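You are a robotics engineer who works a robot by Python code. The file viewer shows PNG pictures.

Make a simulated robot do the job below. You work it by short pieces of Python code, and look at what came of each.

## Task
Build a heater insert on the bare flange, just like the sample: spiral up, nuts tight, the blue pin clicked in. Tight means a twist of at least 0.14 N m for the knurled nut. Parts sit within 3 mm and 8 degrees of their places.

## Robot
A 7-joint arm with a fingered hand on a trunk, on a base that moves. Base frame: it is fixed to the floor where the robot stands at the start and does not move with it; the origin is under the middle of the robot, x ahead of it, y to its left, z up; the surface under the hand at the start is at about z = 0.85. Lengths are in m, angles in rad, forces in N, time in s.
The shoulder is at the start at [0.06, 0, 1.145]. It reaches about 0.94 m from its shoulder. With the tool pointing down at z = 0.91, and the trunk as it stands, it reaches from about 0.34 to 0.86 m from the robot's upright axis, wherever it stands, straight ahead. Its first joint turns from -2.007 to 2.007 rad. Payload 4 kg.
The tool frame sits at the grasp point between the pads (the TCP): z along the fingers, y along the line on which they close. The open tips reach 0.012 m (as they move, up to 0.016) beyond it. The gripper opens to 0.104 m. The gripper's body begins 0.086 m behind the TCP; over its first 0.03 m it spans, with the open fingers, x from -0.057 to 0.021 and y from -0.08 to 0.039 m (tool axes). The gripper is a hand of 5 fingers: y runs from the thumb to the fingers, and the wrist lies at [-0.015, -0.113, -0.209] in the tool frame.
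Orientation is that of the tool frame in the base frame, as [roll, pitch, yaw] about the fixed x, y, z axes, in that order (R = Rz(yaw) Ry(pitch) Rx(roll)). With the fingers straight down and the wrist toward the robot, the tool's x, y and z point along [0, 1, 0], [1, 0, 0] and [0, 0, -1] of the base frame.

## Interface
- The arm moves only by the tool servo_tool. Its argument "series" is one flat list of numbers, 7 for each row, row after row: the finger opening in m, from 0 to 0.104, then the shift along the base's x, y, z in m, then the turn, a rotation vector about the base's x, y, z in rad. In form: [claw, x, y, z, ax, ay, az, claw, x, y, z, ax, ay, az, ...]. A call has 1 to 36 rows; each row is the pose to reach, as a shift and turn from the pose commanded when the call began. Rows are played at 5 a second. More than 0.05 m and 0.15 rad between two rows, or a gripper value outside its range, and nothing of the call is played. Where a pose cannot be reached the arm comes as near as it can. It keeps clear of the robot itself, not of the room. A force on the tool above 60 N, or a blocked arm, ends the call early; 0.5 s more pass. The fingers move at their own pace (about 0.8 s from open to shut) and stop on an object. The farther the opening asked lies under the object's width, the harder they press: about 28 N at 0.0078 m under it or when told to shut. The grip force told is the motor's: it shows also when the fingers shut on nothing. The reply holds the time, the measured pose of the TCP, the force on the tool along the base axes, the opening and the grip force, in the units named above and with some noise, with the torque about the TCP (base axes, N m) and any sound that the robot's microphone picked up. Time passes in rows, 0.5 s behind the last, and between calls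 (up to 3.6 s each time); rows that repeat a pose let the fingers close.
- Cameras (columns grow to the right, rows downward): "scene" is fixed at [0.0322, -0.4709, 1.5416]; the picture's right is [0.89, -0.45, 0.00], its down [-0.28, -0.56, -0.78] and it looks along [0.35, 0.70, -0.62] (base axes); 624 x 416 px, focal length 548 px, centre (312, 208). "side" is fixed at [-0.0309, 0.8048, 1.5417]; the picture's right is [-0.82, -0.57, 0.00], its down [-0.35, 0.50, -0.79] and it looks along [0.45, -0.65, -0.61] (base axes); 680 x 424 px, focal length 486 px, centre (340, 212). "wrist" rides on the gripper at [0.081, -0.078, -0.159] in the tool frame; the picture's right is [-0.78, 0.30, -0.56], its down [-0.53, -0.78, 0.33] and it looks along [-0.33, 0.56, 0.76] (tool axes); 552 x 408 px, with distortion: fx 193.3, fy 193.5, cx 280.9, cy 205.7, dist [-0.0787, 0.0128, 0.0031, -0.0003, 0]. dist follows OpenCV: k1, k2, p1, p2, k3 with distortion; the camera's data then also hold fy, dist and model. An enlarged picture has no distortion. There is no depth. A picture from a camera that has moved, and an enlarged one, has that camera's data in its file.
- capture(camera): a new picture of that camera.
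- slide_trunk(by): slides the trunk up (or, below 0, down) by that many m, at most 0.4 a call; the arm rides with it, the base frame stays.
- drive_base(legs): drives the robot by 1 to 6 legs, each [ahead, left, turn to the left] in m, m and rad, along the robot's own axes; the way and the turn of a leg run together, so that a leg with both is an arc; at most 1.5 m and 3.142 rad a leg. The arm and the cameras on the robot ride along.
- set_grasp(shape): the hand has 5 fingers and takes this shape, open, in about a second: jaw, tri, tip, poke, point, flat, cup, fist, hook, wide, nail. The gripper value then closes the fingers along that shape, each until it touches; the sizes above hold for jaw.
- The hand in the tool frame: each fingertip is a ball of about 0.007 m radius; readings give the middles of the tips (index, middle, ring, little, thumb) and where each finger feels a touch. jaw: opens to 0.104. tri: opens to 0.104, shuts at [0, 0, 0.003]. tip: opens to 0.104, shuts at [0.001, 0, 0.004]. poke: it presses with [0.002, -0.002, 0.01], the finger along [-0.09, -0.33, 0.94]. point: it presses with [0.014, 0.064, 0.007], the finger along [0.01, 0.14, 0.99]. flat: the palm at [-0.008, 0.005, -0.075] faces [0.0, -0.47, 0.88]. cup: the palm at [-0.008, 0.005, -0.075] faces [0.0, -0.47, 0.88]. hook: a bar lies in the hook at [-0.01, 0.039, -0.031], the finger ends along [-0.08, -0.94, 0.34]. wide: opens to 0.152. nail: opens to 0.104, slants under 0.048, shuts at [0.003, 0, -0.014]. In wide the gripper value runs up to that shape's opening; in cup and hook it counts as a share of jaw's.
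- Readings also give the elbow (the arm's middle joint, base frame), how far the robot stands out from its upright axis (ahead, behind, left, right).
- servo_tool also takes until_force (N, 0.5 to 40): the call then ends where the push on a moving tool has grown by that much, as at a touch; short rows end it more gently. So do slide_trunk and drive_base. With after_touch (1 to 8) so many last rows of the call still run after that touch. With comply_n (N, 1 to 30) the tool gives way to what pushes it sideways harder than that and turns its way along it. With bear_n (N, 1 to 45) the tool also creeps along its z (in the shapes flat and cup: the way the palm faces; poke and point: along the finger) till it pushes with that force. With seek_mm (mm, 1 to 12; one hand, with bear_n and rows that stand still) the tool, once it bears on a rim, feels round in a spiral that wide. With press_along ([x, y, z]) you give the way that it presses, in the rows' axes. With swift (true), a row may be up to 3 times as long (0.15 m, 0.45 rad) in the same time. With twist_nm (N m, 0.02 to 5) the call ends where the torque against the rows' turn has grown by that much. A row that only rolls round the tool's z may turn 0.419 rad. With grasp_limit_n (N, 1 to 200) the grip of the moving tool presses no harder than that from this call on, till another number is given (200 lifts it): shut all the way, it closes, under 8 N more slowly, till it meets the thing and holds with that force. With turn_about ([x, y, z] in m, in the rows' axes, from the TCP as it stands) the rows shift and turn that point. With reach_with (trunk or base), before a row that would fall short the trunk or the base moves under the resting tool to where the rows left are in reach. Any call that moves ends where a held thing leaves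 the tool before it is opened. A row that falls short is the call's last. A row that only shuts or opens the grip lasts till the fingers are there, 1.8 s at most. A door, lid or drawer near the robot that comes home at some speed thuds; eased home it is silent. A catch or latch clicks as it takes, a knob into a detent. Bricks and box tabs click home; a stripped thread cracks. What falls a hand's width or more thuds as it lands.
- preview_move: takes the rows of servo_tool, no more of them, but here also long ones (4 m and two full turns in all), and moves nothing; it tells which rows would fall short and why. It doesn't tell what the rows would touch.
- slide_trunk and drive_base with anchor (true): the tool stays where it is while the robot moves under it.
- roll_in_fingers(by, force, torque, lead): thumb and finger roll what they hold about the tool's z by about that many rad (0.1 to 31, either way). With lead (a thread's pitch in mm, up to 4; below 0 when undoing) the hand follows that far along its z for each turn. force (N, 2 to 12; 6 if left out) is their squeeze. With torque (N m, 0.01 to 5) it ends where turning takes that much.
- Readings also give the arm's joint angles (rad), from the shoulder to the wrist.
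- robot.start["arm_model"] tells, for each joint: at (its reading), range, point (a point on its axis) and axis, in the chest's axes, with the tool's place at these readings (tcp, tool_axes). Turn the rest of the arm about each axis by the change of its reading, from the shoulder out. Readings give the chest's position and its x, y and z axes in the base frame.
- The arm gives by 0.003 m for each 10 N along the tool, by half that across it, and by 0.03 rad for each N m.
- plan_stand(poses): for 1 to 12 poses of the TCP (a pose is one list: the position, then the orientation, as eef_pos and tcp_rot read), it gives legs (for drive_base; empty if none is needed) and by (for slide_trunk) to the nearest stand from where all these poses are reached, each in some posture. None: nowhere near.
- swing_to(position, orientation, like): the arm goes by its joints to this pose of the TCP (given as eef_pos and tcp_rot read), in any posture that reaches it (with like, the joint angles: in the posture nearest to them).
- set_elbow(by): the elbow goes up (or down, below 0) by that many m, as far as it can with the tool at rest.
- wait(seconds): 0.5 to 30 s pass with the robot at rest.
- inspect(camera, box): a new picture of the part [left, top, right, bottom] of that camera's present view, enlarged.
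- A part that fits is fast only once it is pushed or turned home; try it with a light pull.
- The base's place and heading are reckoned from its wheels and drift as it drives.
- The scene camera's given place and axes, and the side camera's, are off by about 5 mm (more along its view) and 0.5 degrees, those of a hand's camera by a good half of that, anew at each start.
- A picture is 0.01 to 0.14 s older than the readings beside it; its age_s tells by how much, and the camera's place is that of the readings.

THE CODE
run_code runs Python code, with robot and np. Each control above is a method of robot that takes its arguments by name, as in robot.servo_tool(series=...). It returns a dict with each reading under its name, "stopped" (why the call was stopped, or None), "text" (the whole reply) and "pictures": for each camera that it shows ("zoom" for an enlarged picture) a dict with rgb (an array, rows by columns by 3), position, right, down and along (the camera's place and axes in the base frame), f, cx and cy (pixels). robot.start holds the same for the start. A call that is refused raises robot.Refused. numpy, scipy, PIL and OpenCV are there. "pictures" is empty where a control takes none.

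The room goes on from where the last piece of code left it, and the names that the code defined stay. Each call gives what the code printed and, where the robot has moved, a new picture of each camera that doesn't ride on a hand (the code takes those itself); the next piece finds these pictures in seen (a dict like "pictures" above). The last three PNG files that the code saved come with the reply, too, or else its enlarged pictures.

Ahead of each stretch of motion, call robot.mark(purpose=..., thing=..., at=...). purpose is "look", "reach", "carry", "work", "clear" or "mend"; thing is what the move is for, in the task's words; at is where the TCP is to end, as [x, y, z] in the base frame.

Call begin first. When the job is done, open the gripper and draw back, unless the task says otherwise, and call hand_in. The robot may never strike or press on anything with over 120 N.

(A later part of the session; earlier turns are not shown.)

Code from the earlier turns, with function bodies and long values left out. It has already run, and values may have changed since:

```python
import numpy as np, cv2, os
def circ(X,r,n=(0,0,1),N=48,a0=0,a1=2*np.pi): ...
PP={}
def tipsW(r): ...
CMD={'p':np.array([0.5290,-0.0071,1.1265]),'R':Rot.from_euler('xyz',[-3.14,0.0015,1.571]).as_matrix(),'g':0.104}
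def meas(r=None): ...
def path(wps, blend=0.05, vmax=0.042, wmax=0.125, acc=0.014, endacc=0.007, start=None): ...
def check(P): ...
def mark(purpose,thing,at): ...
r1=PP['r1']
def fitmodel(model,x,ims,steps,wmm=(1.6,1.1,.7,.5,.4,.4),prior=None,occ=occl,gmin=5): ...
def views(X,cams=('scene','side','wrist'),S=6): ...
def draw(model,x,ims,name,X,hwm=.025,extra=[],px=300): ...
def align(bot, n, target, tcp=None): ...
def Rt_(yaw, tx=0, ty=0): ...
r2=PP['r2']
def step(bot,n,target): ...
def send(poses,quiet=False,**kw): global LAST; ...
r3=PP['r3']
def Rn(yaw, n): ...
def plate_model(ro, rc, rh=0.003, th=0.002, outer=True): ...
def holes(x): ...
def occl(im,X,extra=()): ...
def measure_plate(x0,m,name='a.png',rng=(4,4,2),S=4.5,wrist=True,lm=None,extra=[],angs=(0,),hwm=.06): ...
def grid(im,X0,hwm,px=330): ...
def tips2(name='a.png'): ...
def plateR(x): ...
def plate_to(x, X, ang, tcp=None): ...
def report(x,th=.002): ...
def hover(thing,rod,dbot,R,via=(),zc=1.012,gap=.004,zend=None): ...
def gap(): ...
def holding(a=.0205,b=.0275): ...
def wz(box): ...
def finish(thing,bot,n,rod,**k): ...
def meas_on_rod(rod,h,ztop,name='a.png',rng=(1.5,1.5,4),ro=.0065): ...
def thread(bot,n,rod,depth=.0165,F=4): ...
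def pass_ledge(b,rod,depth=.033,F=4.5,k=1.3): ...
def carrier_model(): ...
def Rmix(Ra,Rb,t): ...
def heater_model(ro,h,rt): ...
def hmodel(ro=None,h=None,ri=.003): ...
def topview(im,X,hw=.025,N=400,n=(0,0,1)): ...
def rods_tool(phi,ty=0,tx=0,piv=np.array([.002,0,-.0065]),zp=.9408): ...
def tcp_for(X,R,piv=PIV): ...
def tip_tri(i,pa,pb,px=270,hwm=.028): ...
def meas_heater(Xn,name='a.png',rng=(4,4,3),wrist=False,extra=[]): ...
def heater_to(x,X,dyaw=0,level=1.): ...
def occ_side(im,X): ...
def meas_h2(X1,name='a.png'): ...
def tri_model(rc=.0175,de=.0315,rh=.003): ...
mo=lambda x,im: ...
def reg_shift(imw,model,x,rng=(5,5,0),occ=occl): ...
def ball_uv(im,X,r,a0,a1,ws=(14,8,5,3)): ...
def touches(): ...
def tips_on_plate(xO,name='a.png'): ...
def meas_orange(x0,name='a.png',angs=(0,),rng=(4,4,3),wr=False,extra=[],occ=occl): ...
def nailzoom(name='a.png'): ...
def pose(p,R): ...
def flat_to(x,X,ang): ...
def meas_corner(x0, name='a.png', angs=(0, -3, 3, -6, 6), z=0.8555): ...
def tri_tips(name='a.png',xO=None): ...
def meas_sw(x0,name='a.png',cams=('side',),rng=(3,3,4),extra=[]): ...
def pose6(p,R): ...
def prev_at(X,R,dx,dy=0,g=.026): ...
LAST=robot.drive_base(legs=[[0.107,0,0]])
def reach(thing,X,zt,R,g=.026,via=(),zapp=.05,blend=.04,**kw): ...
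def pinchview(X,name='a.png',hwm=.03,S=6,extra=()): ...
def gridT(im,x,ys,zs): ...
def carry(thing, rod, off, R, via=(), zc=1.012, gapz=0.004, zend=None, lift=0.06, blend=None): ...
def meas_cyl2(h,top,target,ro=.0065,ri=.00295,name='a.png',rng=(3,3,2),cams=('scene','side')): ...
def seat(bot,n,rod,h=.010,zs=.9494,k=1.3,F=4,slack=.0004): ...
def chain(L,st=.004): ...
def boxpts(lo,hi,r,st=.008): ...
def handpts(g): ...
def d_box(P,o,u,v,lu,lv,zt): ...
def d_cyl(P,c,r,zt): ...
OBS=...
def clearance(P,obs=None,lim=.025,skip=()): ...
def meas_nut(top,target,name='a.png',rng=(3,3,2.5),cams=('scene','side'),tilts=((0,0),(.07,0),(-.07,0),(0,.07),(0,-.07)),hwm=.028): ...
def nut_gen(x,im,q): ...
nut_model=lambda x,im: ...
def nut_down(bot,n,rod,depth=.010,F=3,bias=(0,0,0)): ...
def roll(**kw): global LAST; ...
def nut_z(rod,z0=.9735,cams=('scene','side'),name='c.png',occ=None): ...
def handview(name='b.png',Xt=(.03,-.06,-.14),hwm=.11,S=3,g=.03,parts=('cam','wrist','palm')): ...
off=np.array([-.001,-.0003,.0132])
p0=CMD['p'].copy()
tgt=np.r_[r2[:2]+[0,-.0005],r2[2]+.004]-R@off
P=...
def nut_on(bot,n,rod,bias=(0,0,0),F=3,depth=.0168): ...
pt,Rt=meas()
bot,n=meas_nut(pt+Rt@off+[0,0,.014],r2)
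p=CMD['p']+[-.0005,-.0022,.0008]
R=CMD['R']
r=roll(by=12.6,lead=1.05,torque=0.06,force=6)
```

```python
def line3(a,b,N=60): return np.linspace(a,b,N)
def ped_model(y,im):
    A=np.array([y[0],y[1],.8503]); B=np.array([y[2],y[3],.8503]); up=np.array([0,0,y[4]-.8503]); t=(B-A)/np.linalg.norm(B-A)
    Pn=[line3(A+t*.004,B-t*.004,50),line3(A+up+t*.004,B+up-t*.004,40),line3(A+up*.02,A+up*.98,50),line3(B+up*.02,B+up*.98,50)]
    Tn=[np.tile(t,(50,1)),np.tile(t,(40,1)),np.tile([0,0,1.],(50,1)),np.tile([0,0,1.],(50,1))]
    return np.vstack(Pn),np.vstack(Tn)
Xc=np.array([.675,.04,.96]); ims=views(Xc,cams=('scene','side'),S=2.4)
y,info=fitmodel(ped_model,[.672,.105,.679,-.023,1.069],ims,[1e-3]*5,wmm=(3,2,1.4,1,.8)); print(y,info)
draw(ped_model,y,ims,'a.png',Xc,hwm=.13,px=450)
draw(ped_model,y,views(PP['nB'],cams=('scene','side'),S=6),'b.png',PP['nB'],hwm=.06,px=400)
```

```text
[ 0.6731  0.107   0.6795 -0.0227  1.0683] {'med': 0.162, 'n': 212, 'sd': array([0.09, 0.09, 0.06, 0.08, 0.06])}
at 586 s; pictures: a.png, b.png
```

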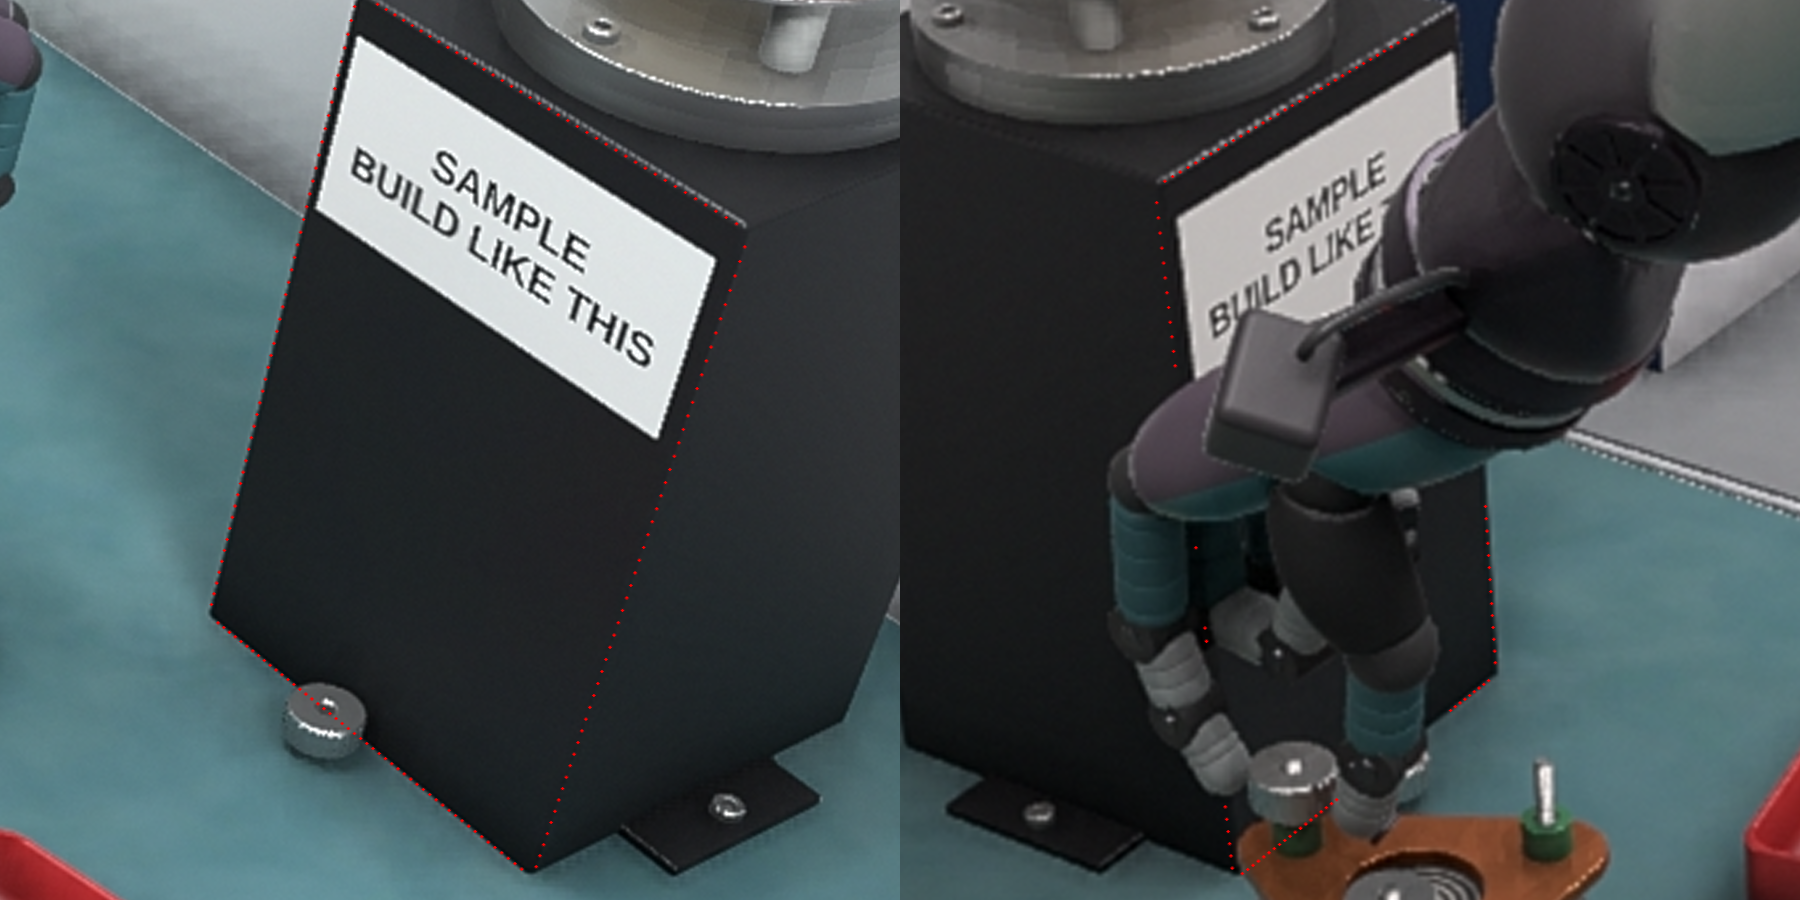

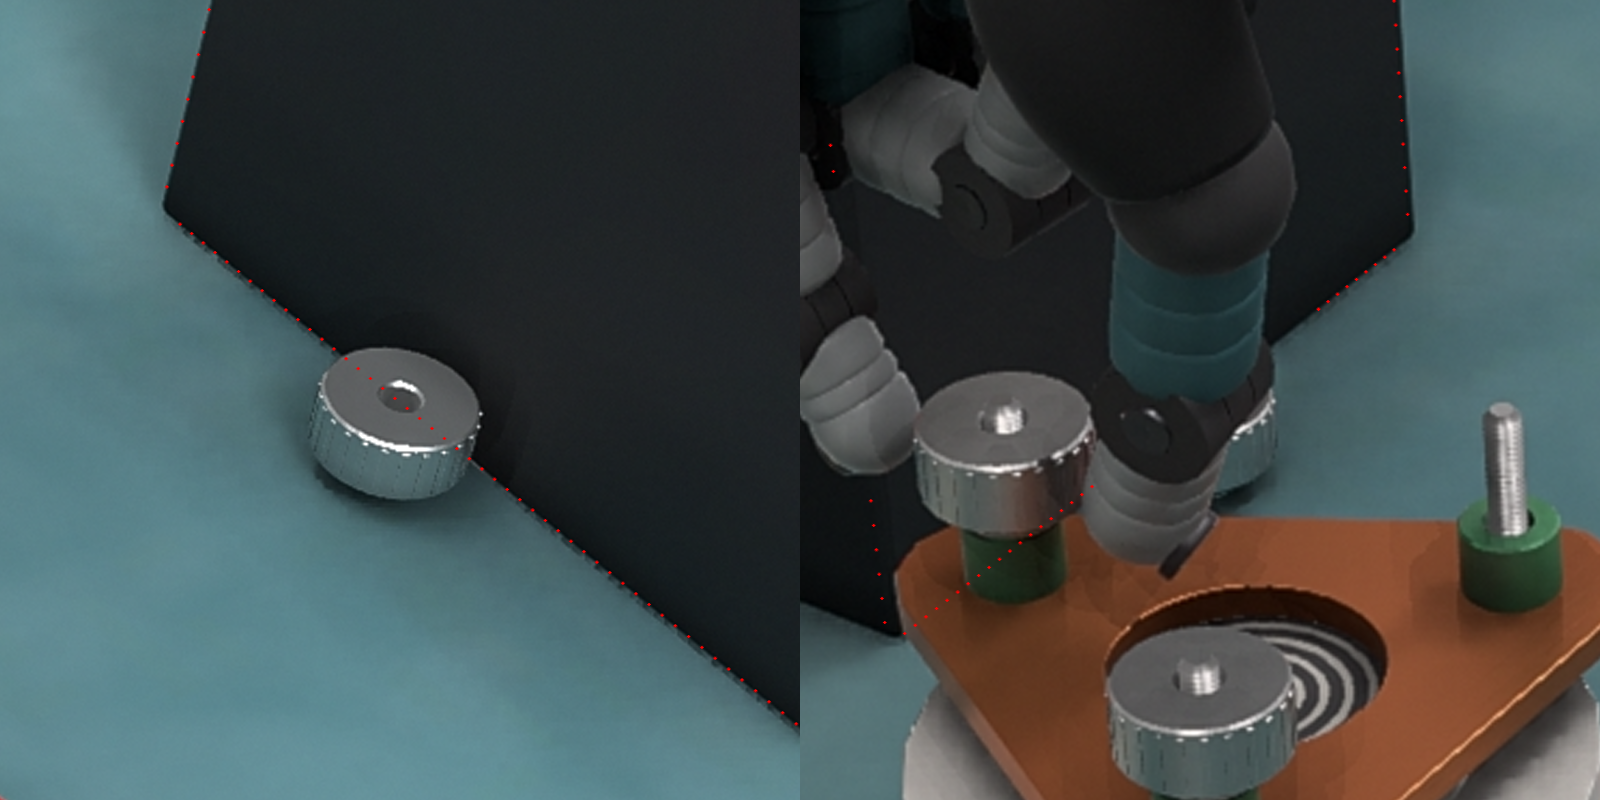

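```python
PED0=np.array([.6726,.107]); PEDu=np.array([.0065,-.130]); PEDl=np.linalg.norm(PEDu); PEDu/=PEDl; PEDv=np.array([-PEDu[1],PEDu[0]])
OBS['table']=lambda P:P[:,2]-.8503
PP['nB']=np.array([.6631,.047,.8644]); PC=np.array([.0003,-.001,.0035])
for yaw in(-95,-87,-80,-75):
    for tx in(0,-3):
        for ty in(22,26,30,34):
            R=Rt_(yaw,tx,ty); p=np.r_[PP['nB'][:2],.8606]-R@PC
            c=clearance([(p,R,.032)],lim=.02,skip=(('index','table'),('thumb','table')))
            print(yaw,tx,ty,{f'{a}-{b}':float(v[0]) for (a,b),v in c.items()})
```

```text
-95 0 22 {'index-ped': 7.4, 'index-sample': 16.7, 'thumb-ped': 0.8, 'thumb-sample': 13.4, 'curled-table': 16.4, 'palm-ped': 16.9, 'wrist-rods': 18.6, 'cam-ped': -3.2, 'cam-sample': 19.1}
-95 0 26 {'index-ped': 7.4, 'index-sample': 16.7, 'thumb-ped': 0.8, 'thumb-sample': 13.5, 'curled-table': 12.2, 'wrist-stack': 16.6, 'wrist-rods': 11.2, 'cam-ped': -1.4}
-95 0 30 {'index-ped': 7.4, 'index-sample': 16.7, 'thumb-ped': 0.8, 'thumb-sample': 13.5, 'curled-tray': 18.3, 'curled-table': 7.9, 'wrist-stack': 8.0, 'wrist-rods': 4.8, 'cam-ped': 3.6}
-95 0 34 {'index-ped': 7.4, 'index-sample': 16.7, 'thumb-ped': 0.9, 'thumb-sample': 13.5, 'curled-tray': 13.6, 'curled-table': 3.6, 'wrist-stack': -0.7, 'wrist-rods': -0.1, 'cam-ped': 12.8}
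-95 -3 22 {'index-ped': 7.7, 'index-sample': 16.9, 'thumb-ped': 0.6, 'thumb-sample': 13.2, 'curled-table': 16.0, 'palm-ped': 15.8, 'wrist-stack': 19.7, 'wrist-rods': 10.6, 'cam-ped': 6.2}
-95 -3 26 {'index-ped': 7.7, 'index-sample': 17.0, 'thumb-ped': 0.6, 'thumb-sample': 13.2, 'curled-table': 11.8, 'wrist-stack': 11.0, 'wrist-rods': 2.6, 'cam-ped': 8.0}
-95 -3 30 {'index-ped': 7.7, 'index-sample': 17.0, 'thumb-ped': 0.5, 'thumb-sample': 13.2, 'curled-tray': 18.9, 'curled-table': 7.5, 'wrist-stack': 2.4, 'wrist-rods': -4.2, 'cam-ped': 11.5}
-95 -3 34 {'index-ped': 7.8, 'index-sample': 17.0, 'thumb-ped': 0.5, 'thumb-sample': 13.2, 'curled-tray': 14.3, 'curled-table': 3.2, 'wrist-stack': -6.3, 'wrist-rods': -9.4, 'cam-ped': 18.7}
-87 0 22 {'index-ped': 4.1, 'index-sample': 13.5, 'thumb-ped': 4.0, 'thumb-sample': 16.5, 'curled-table': 16.4, 'cam-ped': -0.4}
-87 0 26 {'index-ped': 4.1, 'index-sample': 13.5, 'thumb-ped': 4.0, 'thumb-sample': 16.5, 'curled-table': 12.2, 'wrist-stack': 18.5, 'wrist-rods': 19.4, 'cam-ped': 2.1}
-87 0 30 {'index-ped': 4.1, 'index-sample': 13.5, 'thumb-ped': 4.0, 'thumb-sample': 16.5, 'curled-table': 7.9, 'wrist-stack': 11.1, 'wrist-rods': 9.5, 'cam-ped': 9.9}
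-87 0 34 {'index-ped': 4.1, 'index-sample': 13.5, 'thumb-ped': 4.1, 'thumb-sample': 16.5, 'curled-tray': 16.3, 'curled-table': 3.6, 'wrist-stack': 3.8, 'wrist-rods': -2.1}
-87 -3 22 {'index-ped': 4.3, 'index-sample': 13.7, 'thumb-ped': 3.8, 'thumb-sample': 16.3, 'curled-table': 16.0, 'wrist-stack': 19.3, 'wrist-rods': 14.2, 'cam-ped': 9.2}
-87 -3 26 {'index-ped': 4.4, 'index-sample': 13.8, 'thumb-ped': 3.8, 'thumb-sample': 16.2, 'curled-table': 11.8, 'wrist-stack': 11.8, 'wrist-rods': 9.8, 'cam-ped': 10.8}
-87 -3 30 {'index-ped': 4.4, 'index-sample': 13.8, 'thumb-ped': 3.7, 'thumb-sample': 16.2, 'curled-table': 7.5, 'wrist-stack': 4.3, 'wrist-rods': 4.2, 'cam-ped': 16.7}
-87 -3 34 {'index-ped': 4.4, 'index-sample': 13.8, 'thumb-ped': 3.7, 'thumb-sample': 16.2, 'curled-tray': 16.3, 'curled-table': 3.2, 'wrist-stack': -3.2, 'wrist-rods': -8.0}
-80 0 22 {'index-ped': 1.2, 'index-sample': 10.6, 'thumb-ped': 6.8, 'thumb-sample': 19.0, 'curled-table': 16.4, 'palm-ped': 19.9, 'cam-ped': 2.1}
-80 0 26 {'index-ped': 1.2, 'index-sample': 10.6, 'thumb-ped': 6.8, 'thumb-sample': 19.0, 'curled-table': 12.2, 'cam-ped': 7.4}
-80 0 30 {'index-ped': 1.2, 'index-sample': 10.6, 'thumb-ped': 6.8, 'thumb-sample': 19.1, 'curled-table': 7.9, 'wrist-stack': 16.5, 'wrist-rods': 10.4, 'cam-ped': 16.5}
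-80 0 34 {'index-ped': 1.1, 'index-sample': 10.6, 'thumb-ped': 6.9, 'thumb-sample': 19.1, 'curled-tray': 16.1, 'curled-table': 3.6, 'wrist-stack': 10.4, 'wrist-rods': 1.9}
-80 -3 22 {'index-ped': 1.4, 'index-sample': 10.8, 'thumb-ped': 6.6, 'thumb-sample': 18.8, 'curled-table': 16.0, 'cam-ped': 11.4}
-80 -3 26 {'index-ped': 1.4, 'index-sample': 10.9, 'thumb-ped': 6.6, 'thumb-sample': 18.8, 'curled-table': 11.8, 'wrist-stack': 14.8, 'wrist-rods': 12.5, 'cam-ped': 15.2}
-80 -3 30 {'index-ped': 1.5, 'index-sample': 10.9, 'thumb-ped': 6.5, 'thumb-sample': 18.8, 'curled-table': 7.5, 'wrist-stack': 8.8, 'wrist-rods': 2.0}
-80 -3 34 {'index-ped': 1.5, 'index-sample': 10.9, 'thumb-ped': 6.5, 'thumb-sample': 18.8, 'curled-tray': 16.0, 'curled-table': 3.2, 'wrist-stack': 2.6, 'wrist-rods': -7.3}
-75 0 22 {'index-ped': -0.9, 'index-sample': 8.5, 'thumb-ped': 8.8, 'curled-ped': 19.7, 'curled-table': 16.4, 'palm-ped': 17.1, 'cam-ped': 5.2}
-75 0 26 {'index-ped': -0.9, 'index-sample': 8.5, 'thumb-ped': 8.8, 'curled-table': 12.2, 'cam-ped': 11.9}
-75 0 30 {'index-ped': -0.9, 'index-sample': 8.5, 'thumb-ped': 8.8, 'curled-table': 7.9, 'wrist-rods': 14.7}
-75 0 34 {'index-ped': -0.9, 'index-sample': 8.5, 'thumb-ped': 8.8, 'curled-tray': 16.7, 'curled-table': 3.6, 'wrist-stack': 16.9, 'wrist-rods': 9.2}
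-75 -3 22 {'index-ped': -0.6, 'index-sample': 8.7, 'thumb-ped': 8.6, 'curled-table': 16.0, 'palm-ped': 18.4, 'cam-ped': 14.2}
-75 -3 26 {'index-ped': -0.6, 'index-sample': 8.8, 'thumb-ped': 8.5, 'curled-table': 11.8, 'wrist-stack': 18.4, 'wrist-rods': 12.8, 'cam-ped': 19.3}
-75 -3 30 {'index-ped': -0.6, 'index-sample': 8.8, 'thumb-ped': 8.5, 'curled-table': 7.5, 'wrist-stack': 13.2, 'wrist-rods': 4.9}
-75 -3 34 {'index-ped': -0.5, 'index-sample': 8.8, 'thumb-ped': 8.5, 'curled-tray': 16.0, 'curled-table': 3.2, 'wrist-stack': 8.4, 'wrist-rods': -1.1}
at 586 s; pictures: none, as the robot has not moved
```

```python
OBS['sample']=lambda P:np.maximum(d_cyl(P,(.739,.045),.056,1.185),1.069-P[:,2])
p0=CMD['p'].copy(); R0=CMD['R']; RB=Rt_(-83,-2,26); pB=np.r_[PP['nB'][:2],.8606]-RB@PC
pre=pB+[-.004,0,.004]
wps=[(np.r_[p0[:2],1.02],None,.032),(np.array([.60,.10,1.03]),Rt_(-70,-2,15),.032),(np.r_[pB[:2]+[-.018,0],.985],RB,.032),(pB+[-.012,0,.03],RB,.032),(pre,RB,.032)]
P=[(p0,R0,.031)]+path(wps,blend=[.02,.035,.03,.015],start=(p0,R0,.031),vmax=.034,wmax=.115,endacc=.005)
print(len(P),clearance(P[3:],lim=.025,skip=(('index','table'),('thumb','table'))),check(P))
```

```text
24 {('index', 'ped'): (np.float64(6.6), 20), ('thumb', 'ped'): (np.float64(9.4), 20), ('cam', 'ped'): (np.float64(12.6), 20), ('wrist', 'rods'): (np.float64(16.0), 20), ('curled', 'tray'): (np.float64(23.5), 20), ('curled', 'table'): (np.float64(15.9), 20), ('wrist', 'stack'): (np.float64(18.0), 20)} every row is in reach
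at 586 s; pictures: scene, side
```

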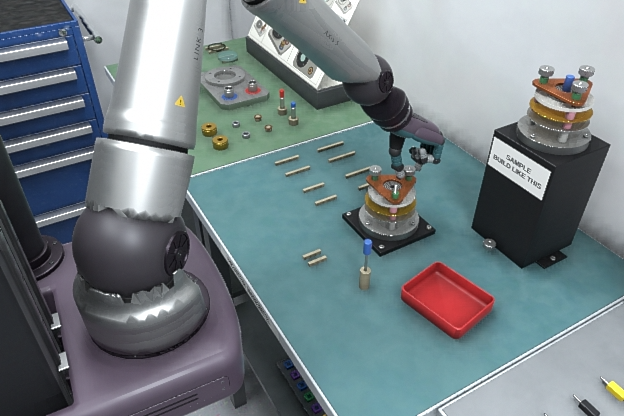

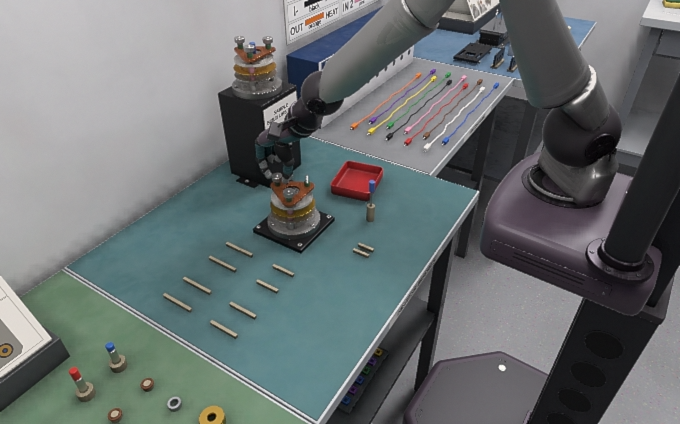

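```python
mark('reach','knurled nut',pB); r=send(P); print(r['stopped']); print([l for l in r['text'].split('\n') if l.startswith(('joint angles','elbow'))])
pinchview(PP['nB'],extra=[circ(PP['nB'],.0111,N=24)],hwm=.035); print(tipsW(LAST)[[0,4]],touches())
handview('b.png',hwm=.14,S=2.4)
```

```text
time_s: 591.5 | eef_pos: [0.6578, 0.045, 0.8674] | tcp_rot: [3.094, -0.446, 0.137] | wrist_force: [0.2, -0.9, 0.4] | wrist_torque: [0.02, 0.04, 0.03] | gripper_width: 0.031 | grasp_force: 0.1 | fingertips: [[-0.001, 0.022, 0.0035], [-0.0073, -0.0042, -0.047], [-0.0252, -0.007, -0.0547], [-0.0352, -0.0074, -0.0611], [-0.0006, -0.0229, 0.0028]] | joints allow a turn about the tool's z of: [2.094, -5.061]
None
['joint angles: [-0.962, 1.421, -1.08, 1.482, 0.545, 0.513, 1.766]', 'elbow: [0.2552, 0.2836, 1.2043]']
[[0.661  0.0231 0.8648]
 [0.6558 0.0677 0.8636]] None
at 592 s; pictures: scene, side, a.png, b.png
```

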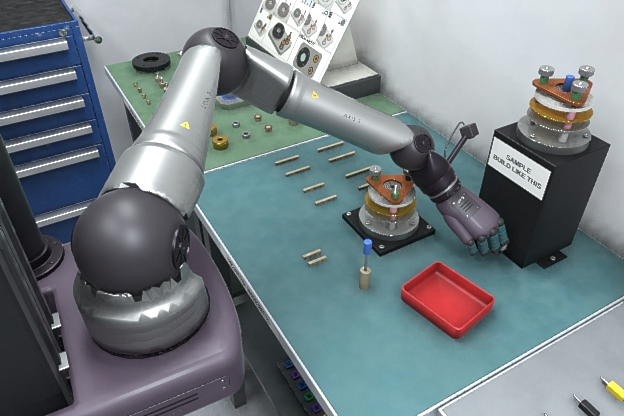

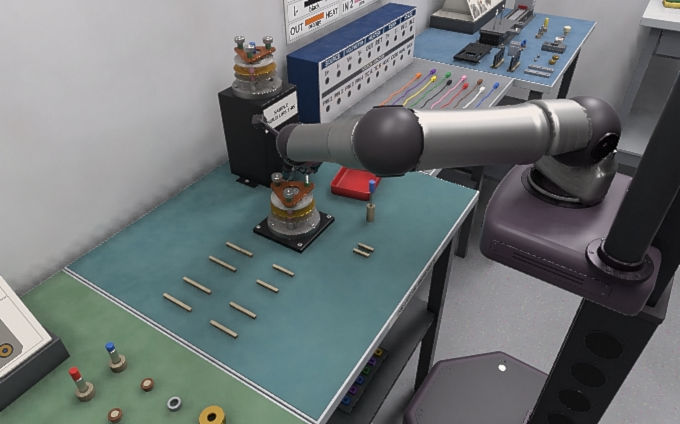

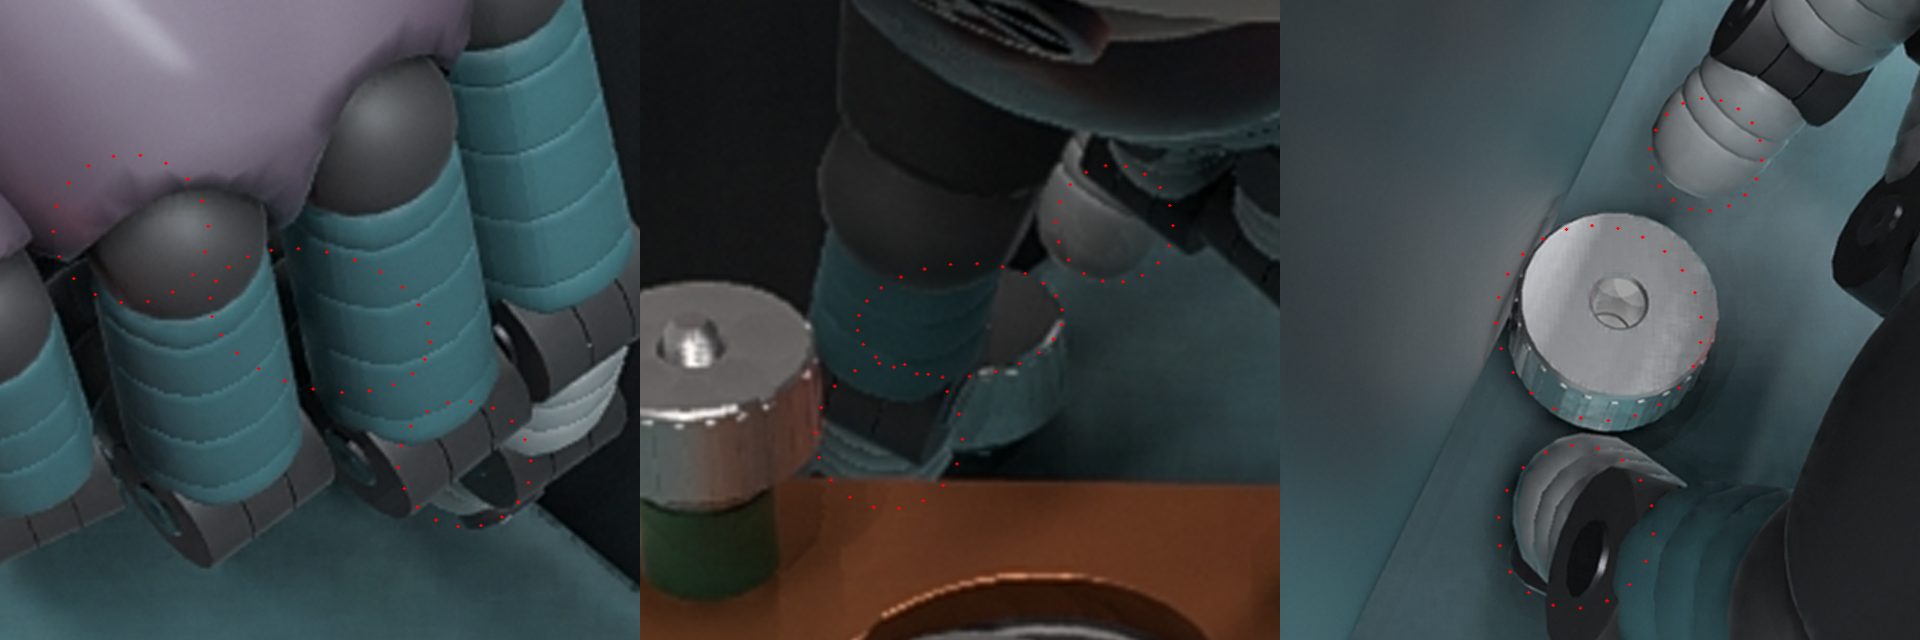

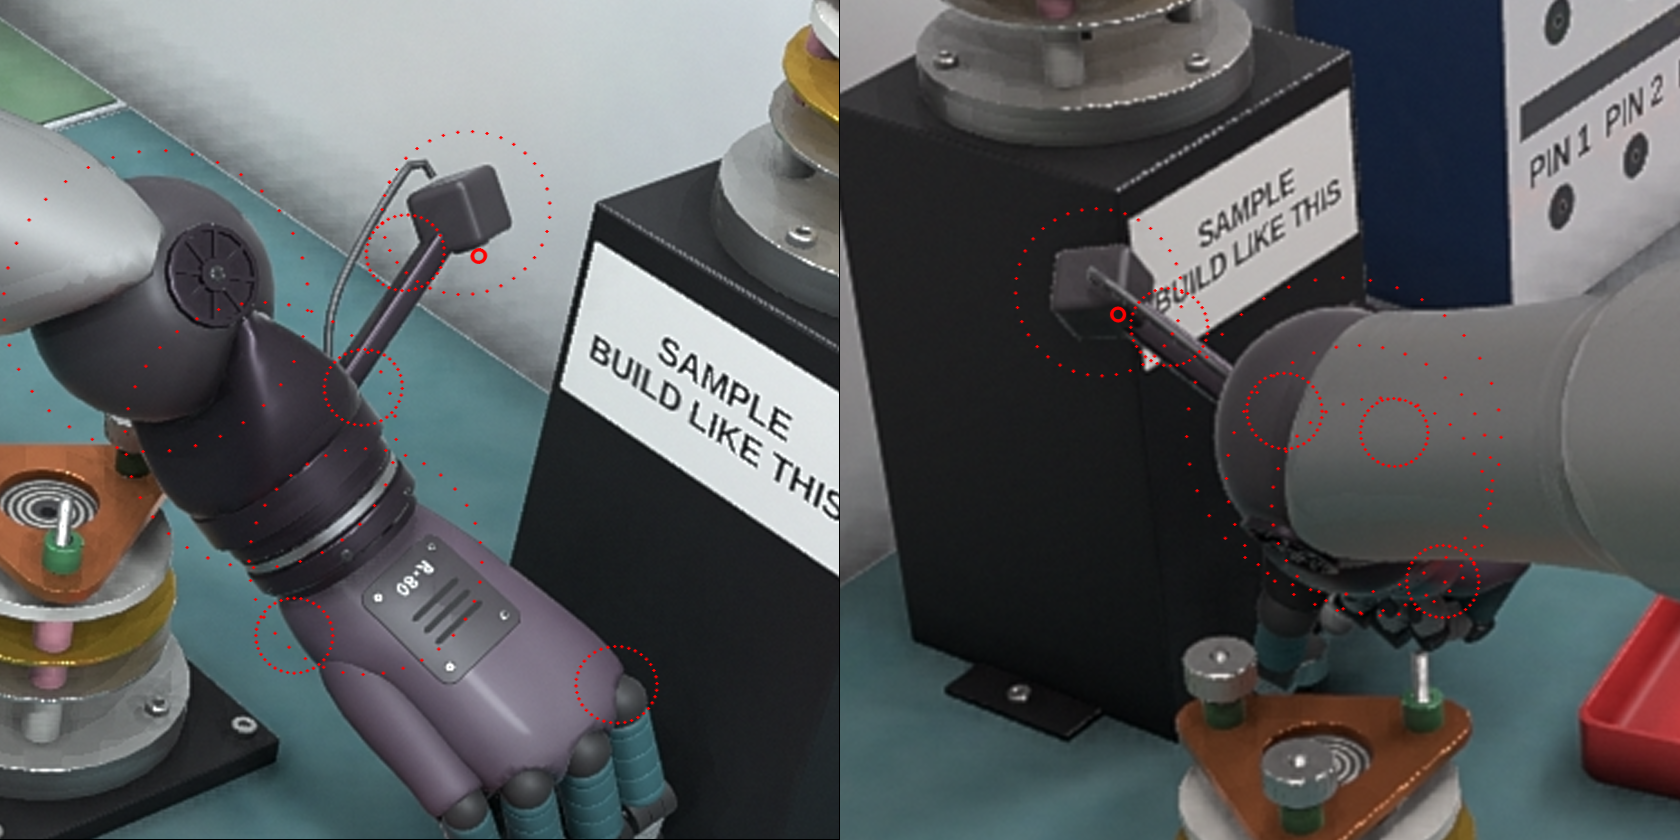

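```python
R=CMD['R']; p0=CMD['p'].copy(); p=p0+[.0034,0,-.0034]
r=send([(p0+(p-p0)*.55,R,.031),(p,R,.029),(p,R,.027)],until_force=5); print(r['stopped'],touches(),tipsW(LAST)[[0,4]])
if not r['stopped']:
    pinchview(PP['nB'],extra=[circ(PP['nB'],.0111,N=24)],hwm=.035,name='b.png')
    r=send([(p,R,0),(p,R,0)],grasp_limit_n=7)
    print(gap(),touches(),tipsW(LAST)[[0,4]])
pinchview(PP['nB'],extra=[circ(PP['nB'],.0111,N=24)],hwm=.035)
```

```text
time_s: 592.6 | eef_pos: [0.6609, 0.0447, 0.8641] | tcp_rot: [3.094, -0.446, 0.137] | wrist_force: [0.2, 0.1, 0.0] | wrist_torque: [-0.01, 0.0, 0.01] | gripper_width: 0.0282 | grasp_force: 0.0 | fingertips: [[-0.0004, 0.0209, 0.0038], [-0.0089, -0.0041, -0.0475], [-0.0252, -0.007, -0.0547], [-0.0362, -0.0081, -0.0625], [0.0001, -0.0227, 0.003]] | joints allow a turn about the tool's z of: [2.094, -5.061]
None None [[0.6646 0.024  0.8614]
 [0.6597 0.0673 0.8605]]
time_s: 594.0 | eef_pos: [0.6609, 0.0448, 0.8642] | tcp_rot: [3.094, -0.446, 0.137] | wrist_force: [1.1, 0.5, 0.2] | mean force: [-0.13, 0.24, 0.08] | wrist_torque: [0.01, -0.02, 0.0] | gripper_width: 0.0183 | grasp_force: 6.8 | fingertips: [[0.0002, 0.015, 0.0049], [-0.008, -0.0044, -0.0541], [-0.0246, -0.007, -0.0622], [-0.036, -0.0073, -0.0671], [0.0, -0.0171, 0.0032]] | touch: [[0.002, 0.0102, 0.004], -, -, -, [-0.0004, -0.0112, 0.004]] | joints allow a turn about the tool's z of: [2.094, -5.061]
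0.03214560623164541 [[1.8, -4.8, -0.9], None, None, None, [-0.4, 5.9, 0.8]] [[0.6649 0.03   0.8605]
 [0.6603 0.0618 0.8606]]
at 594 s; pictures: scene, side, b.png, a.png
```

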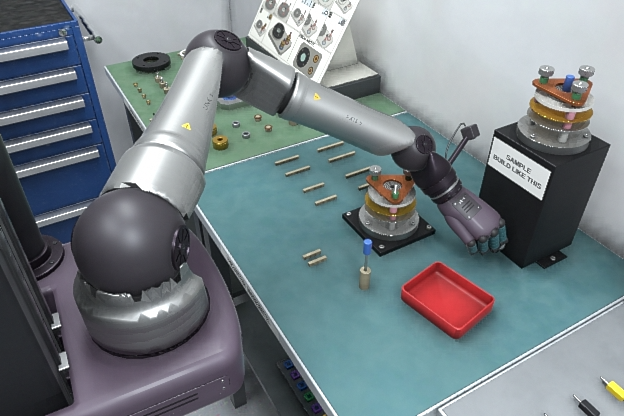

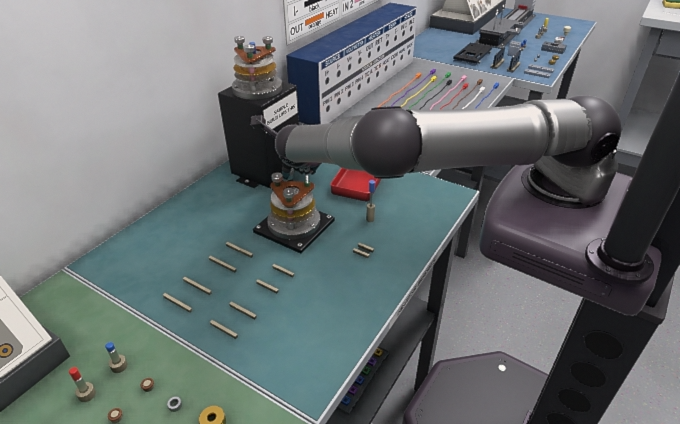

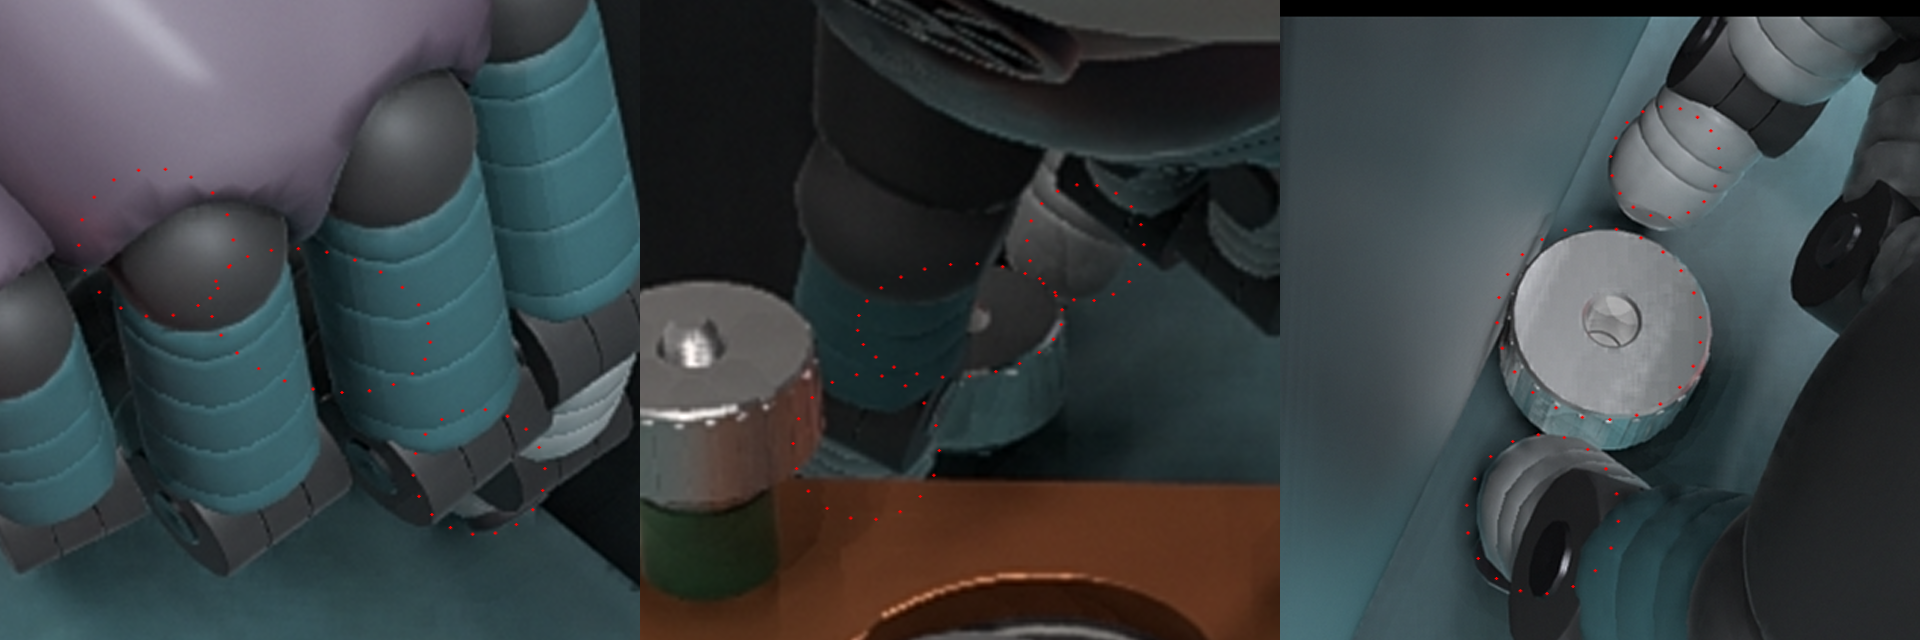

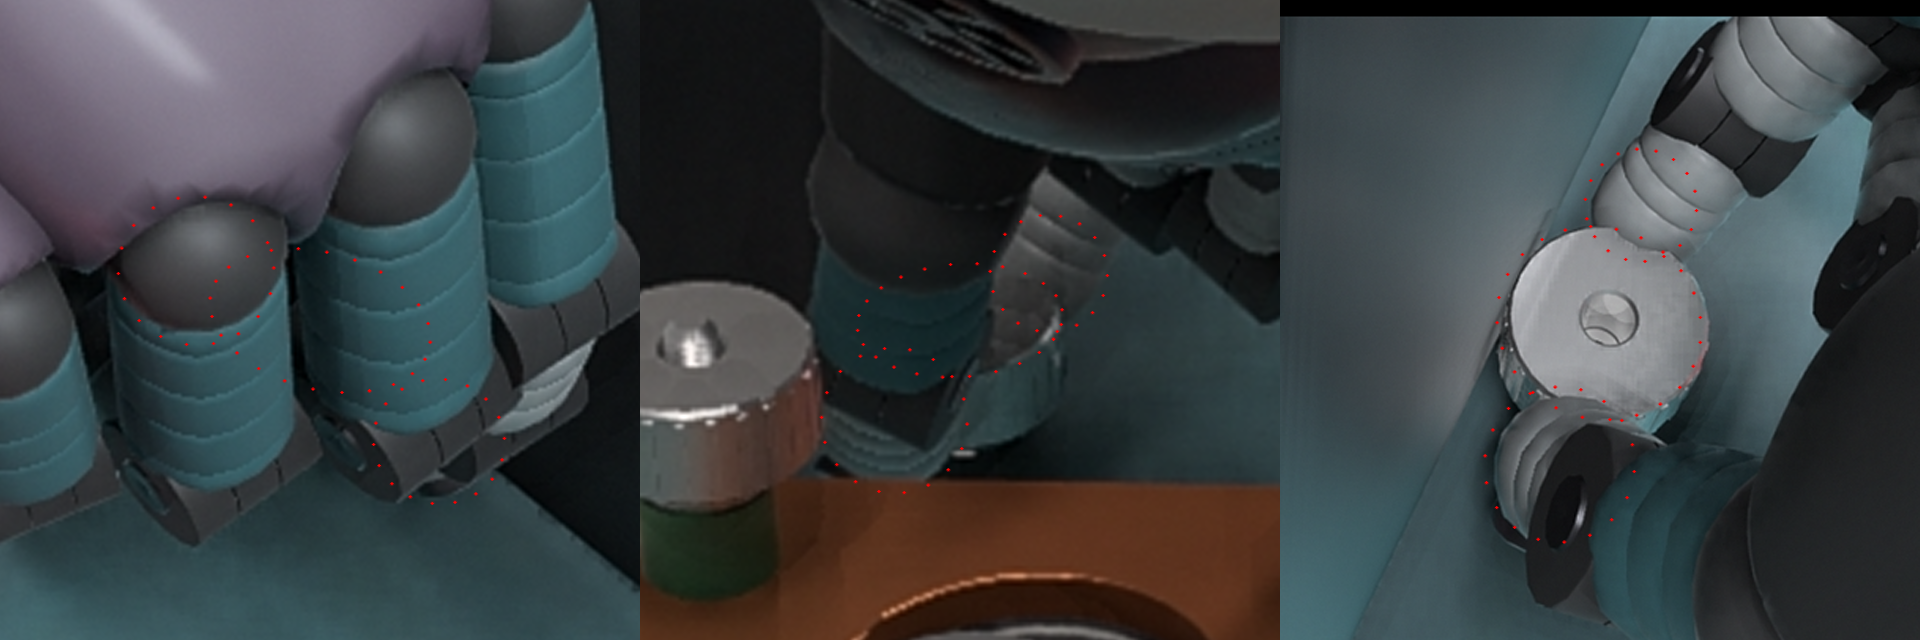

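```python
pt,Rt=meas(); off=Rt.T@(np.r_[PP['nB'][:2],.8503]-pt-[.001,.001,0]); print(off)
p0=CMD['p'].copy(); R=Rt_(-10,-2,26)
tgt=np.r_[r3[:2]+[0,-.0005],r3[2]+.005]-R@off
wps=[(p0+[-.011,0,.025],None,0),(np.r_[p0[:2]+[-.02,0],1.0],None,0),(np.array([.57,.09,1.03]),Rt_(-40,-2,26),0),(np.r_[tgt[:2],1.02],R,0),(tgt,R,0)]
P=path(wps,blend=[.015,.04,.04,.012],acc=.008,vmax=.038)
print(len(P),clearance(P,lim=.025,skip=(('index','table'),('thumb','table'))),check(P))
```

```text
[-0.0048 -0.0016  0.0131]
19 {('index', 'ped'): (np.float64(6.1), 0), ('thumb', 'ped'): (np.float64(7.4), 0), ('curled', 'table'): (np.float64(17.4), 0), ('wrist', 'stack'): (np.float64(19.5), 0), ('wrist', 'rods'): (np.float64(17.9), 0), ('cam', 'ped'): (np.float64(11.9), 0), ('thumb', 'rods'): (np.float64(8.5), 18), ('index', 'rods'): (np.float64(11.1), 18)} every row is in reach
at 594 s; pictures: scene, side
```

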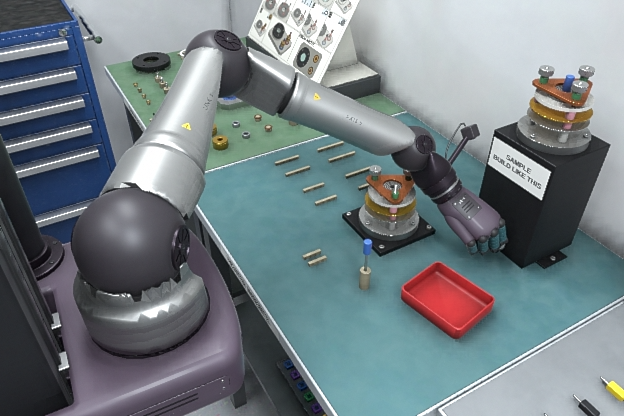

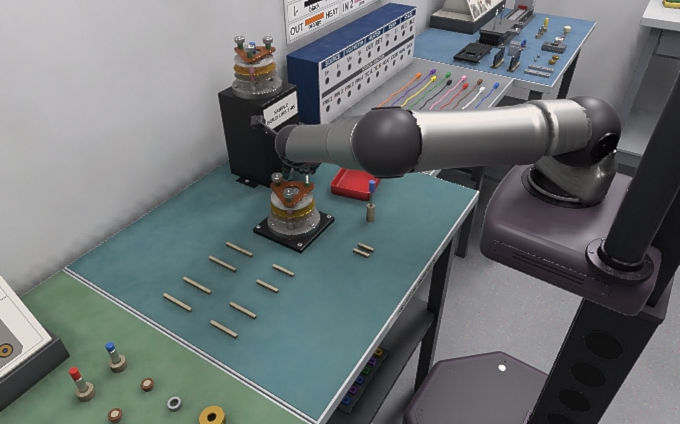

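```python
mark('carry','knurled nut',np.r_[r3[:2],.975]); r=send(P+[P[-1]]); print(r['stopped'])
pt,Rt=meas(); print(gap(),touches())
top=pt+Rt@off+[0,0,.014]
pinchview(top-[0,0,.008],extra=[circ(top,.0111,N=24),circ(r3,.00146,N=10)],hwm=.035,name='b.png')
bot,n=meas_nut(top,r3)
```

```text
time_s: 598.3 | eef_pos: [0.5177, 0.1514, 0.9953] | tcp_rot: [3.095, -0.448, 1.407] | wrist_force: [0.3, -0.6, 0.1] | wrist_torque: [-0.01, -0.01, 0.01] | gripper_width: 0.0172 | grasp_force: 6.8 | fingertips: [[0.0002, 0.015, 0.0049], [-0.008, -0.0035, -0.059], [-0.0245, -0.0037, -0.0661], [-0.0369, -0.0053, -0.0716], [0.0012, -0.0168, 0.0027]] | touch: [[0.0018, 0.0115, 0.0032], -, -, -, [0.0008, -0.011, 0.0022]] | joints allow a turn about the tool's z of: [3.491, -6.109]
None
0.03189169170802954 [[1.6, -3.5, -1.7], None, None, None, [-0.4, 5.8, -0.5]]
top [0.5178 0.1557 0.9955] bottom-target mm [2.35 2.46 4.88] tilt deg [-2.5 -0.3] 0.089 112
at 598 s; pictures: scene, side, b.png, a.png
```

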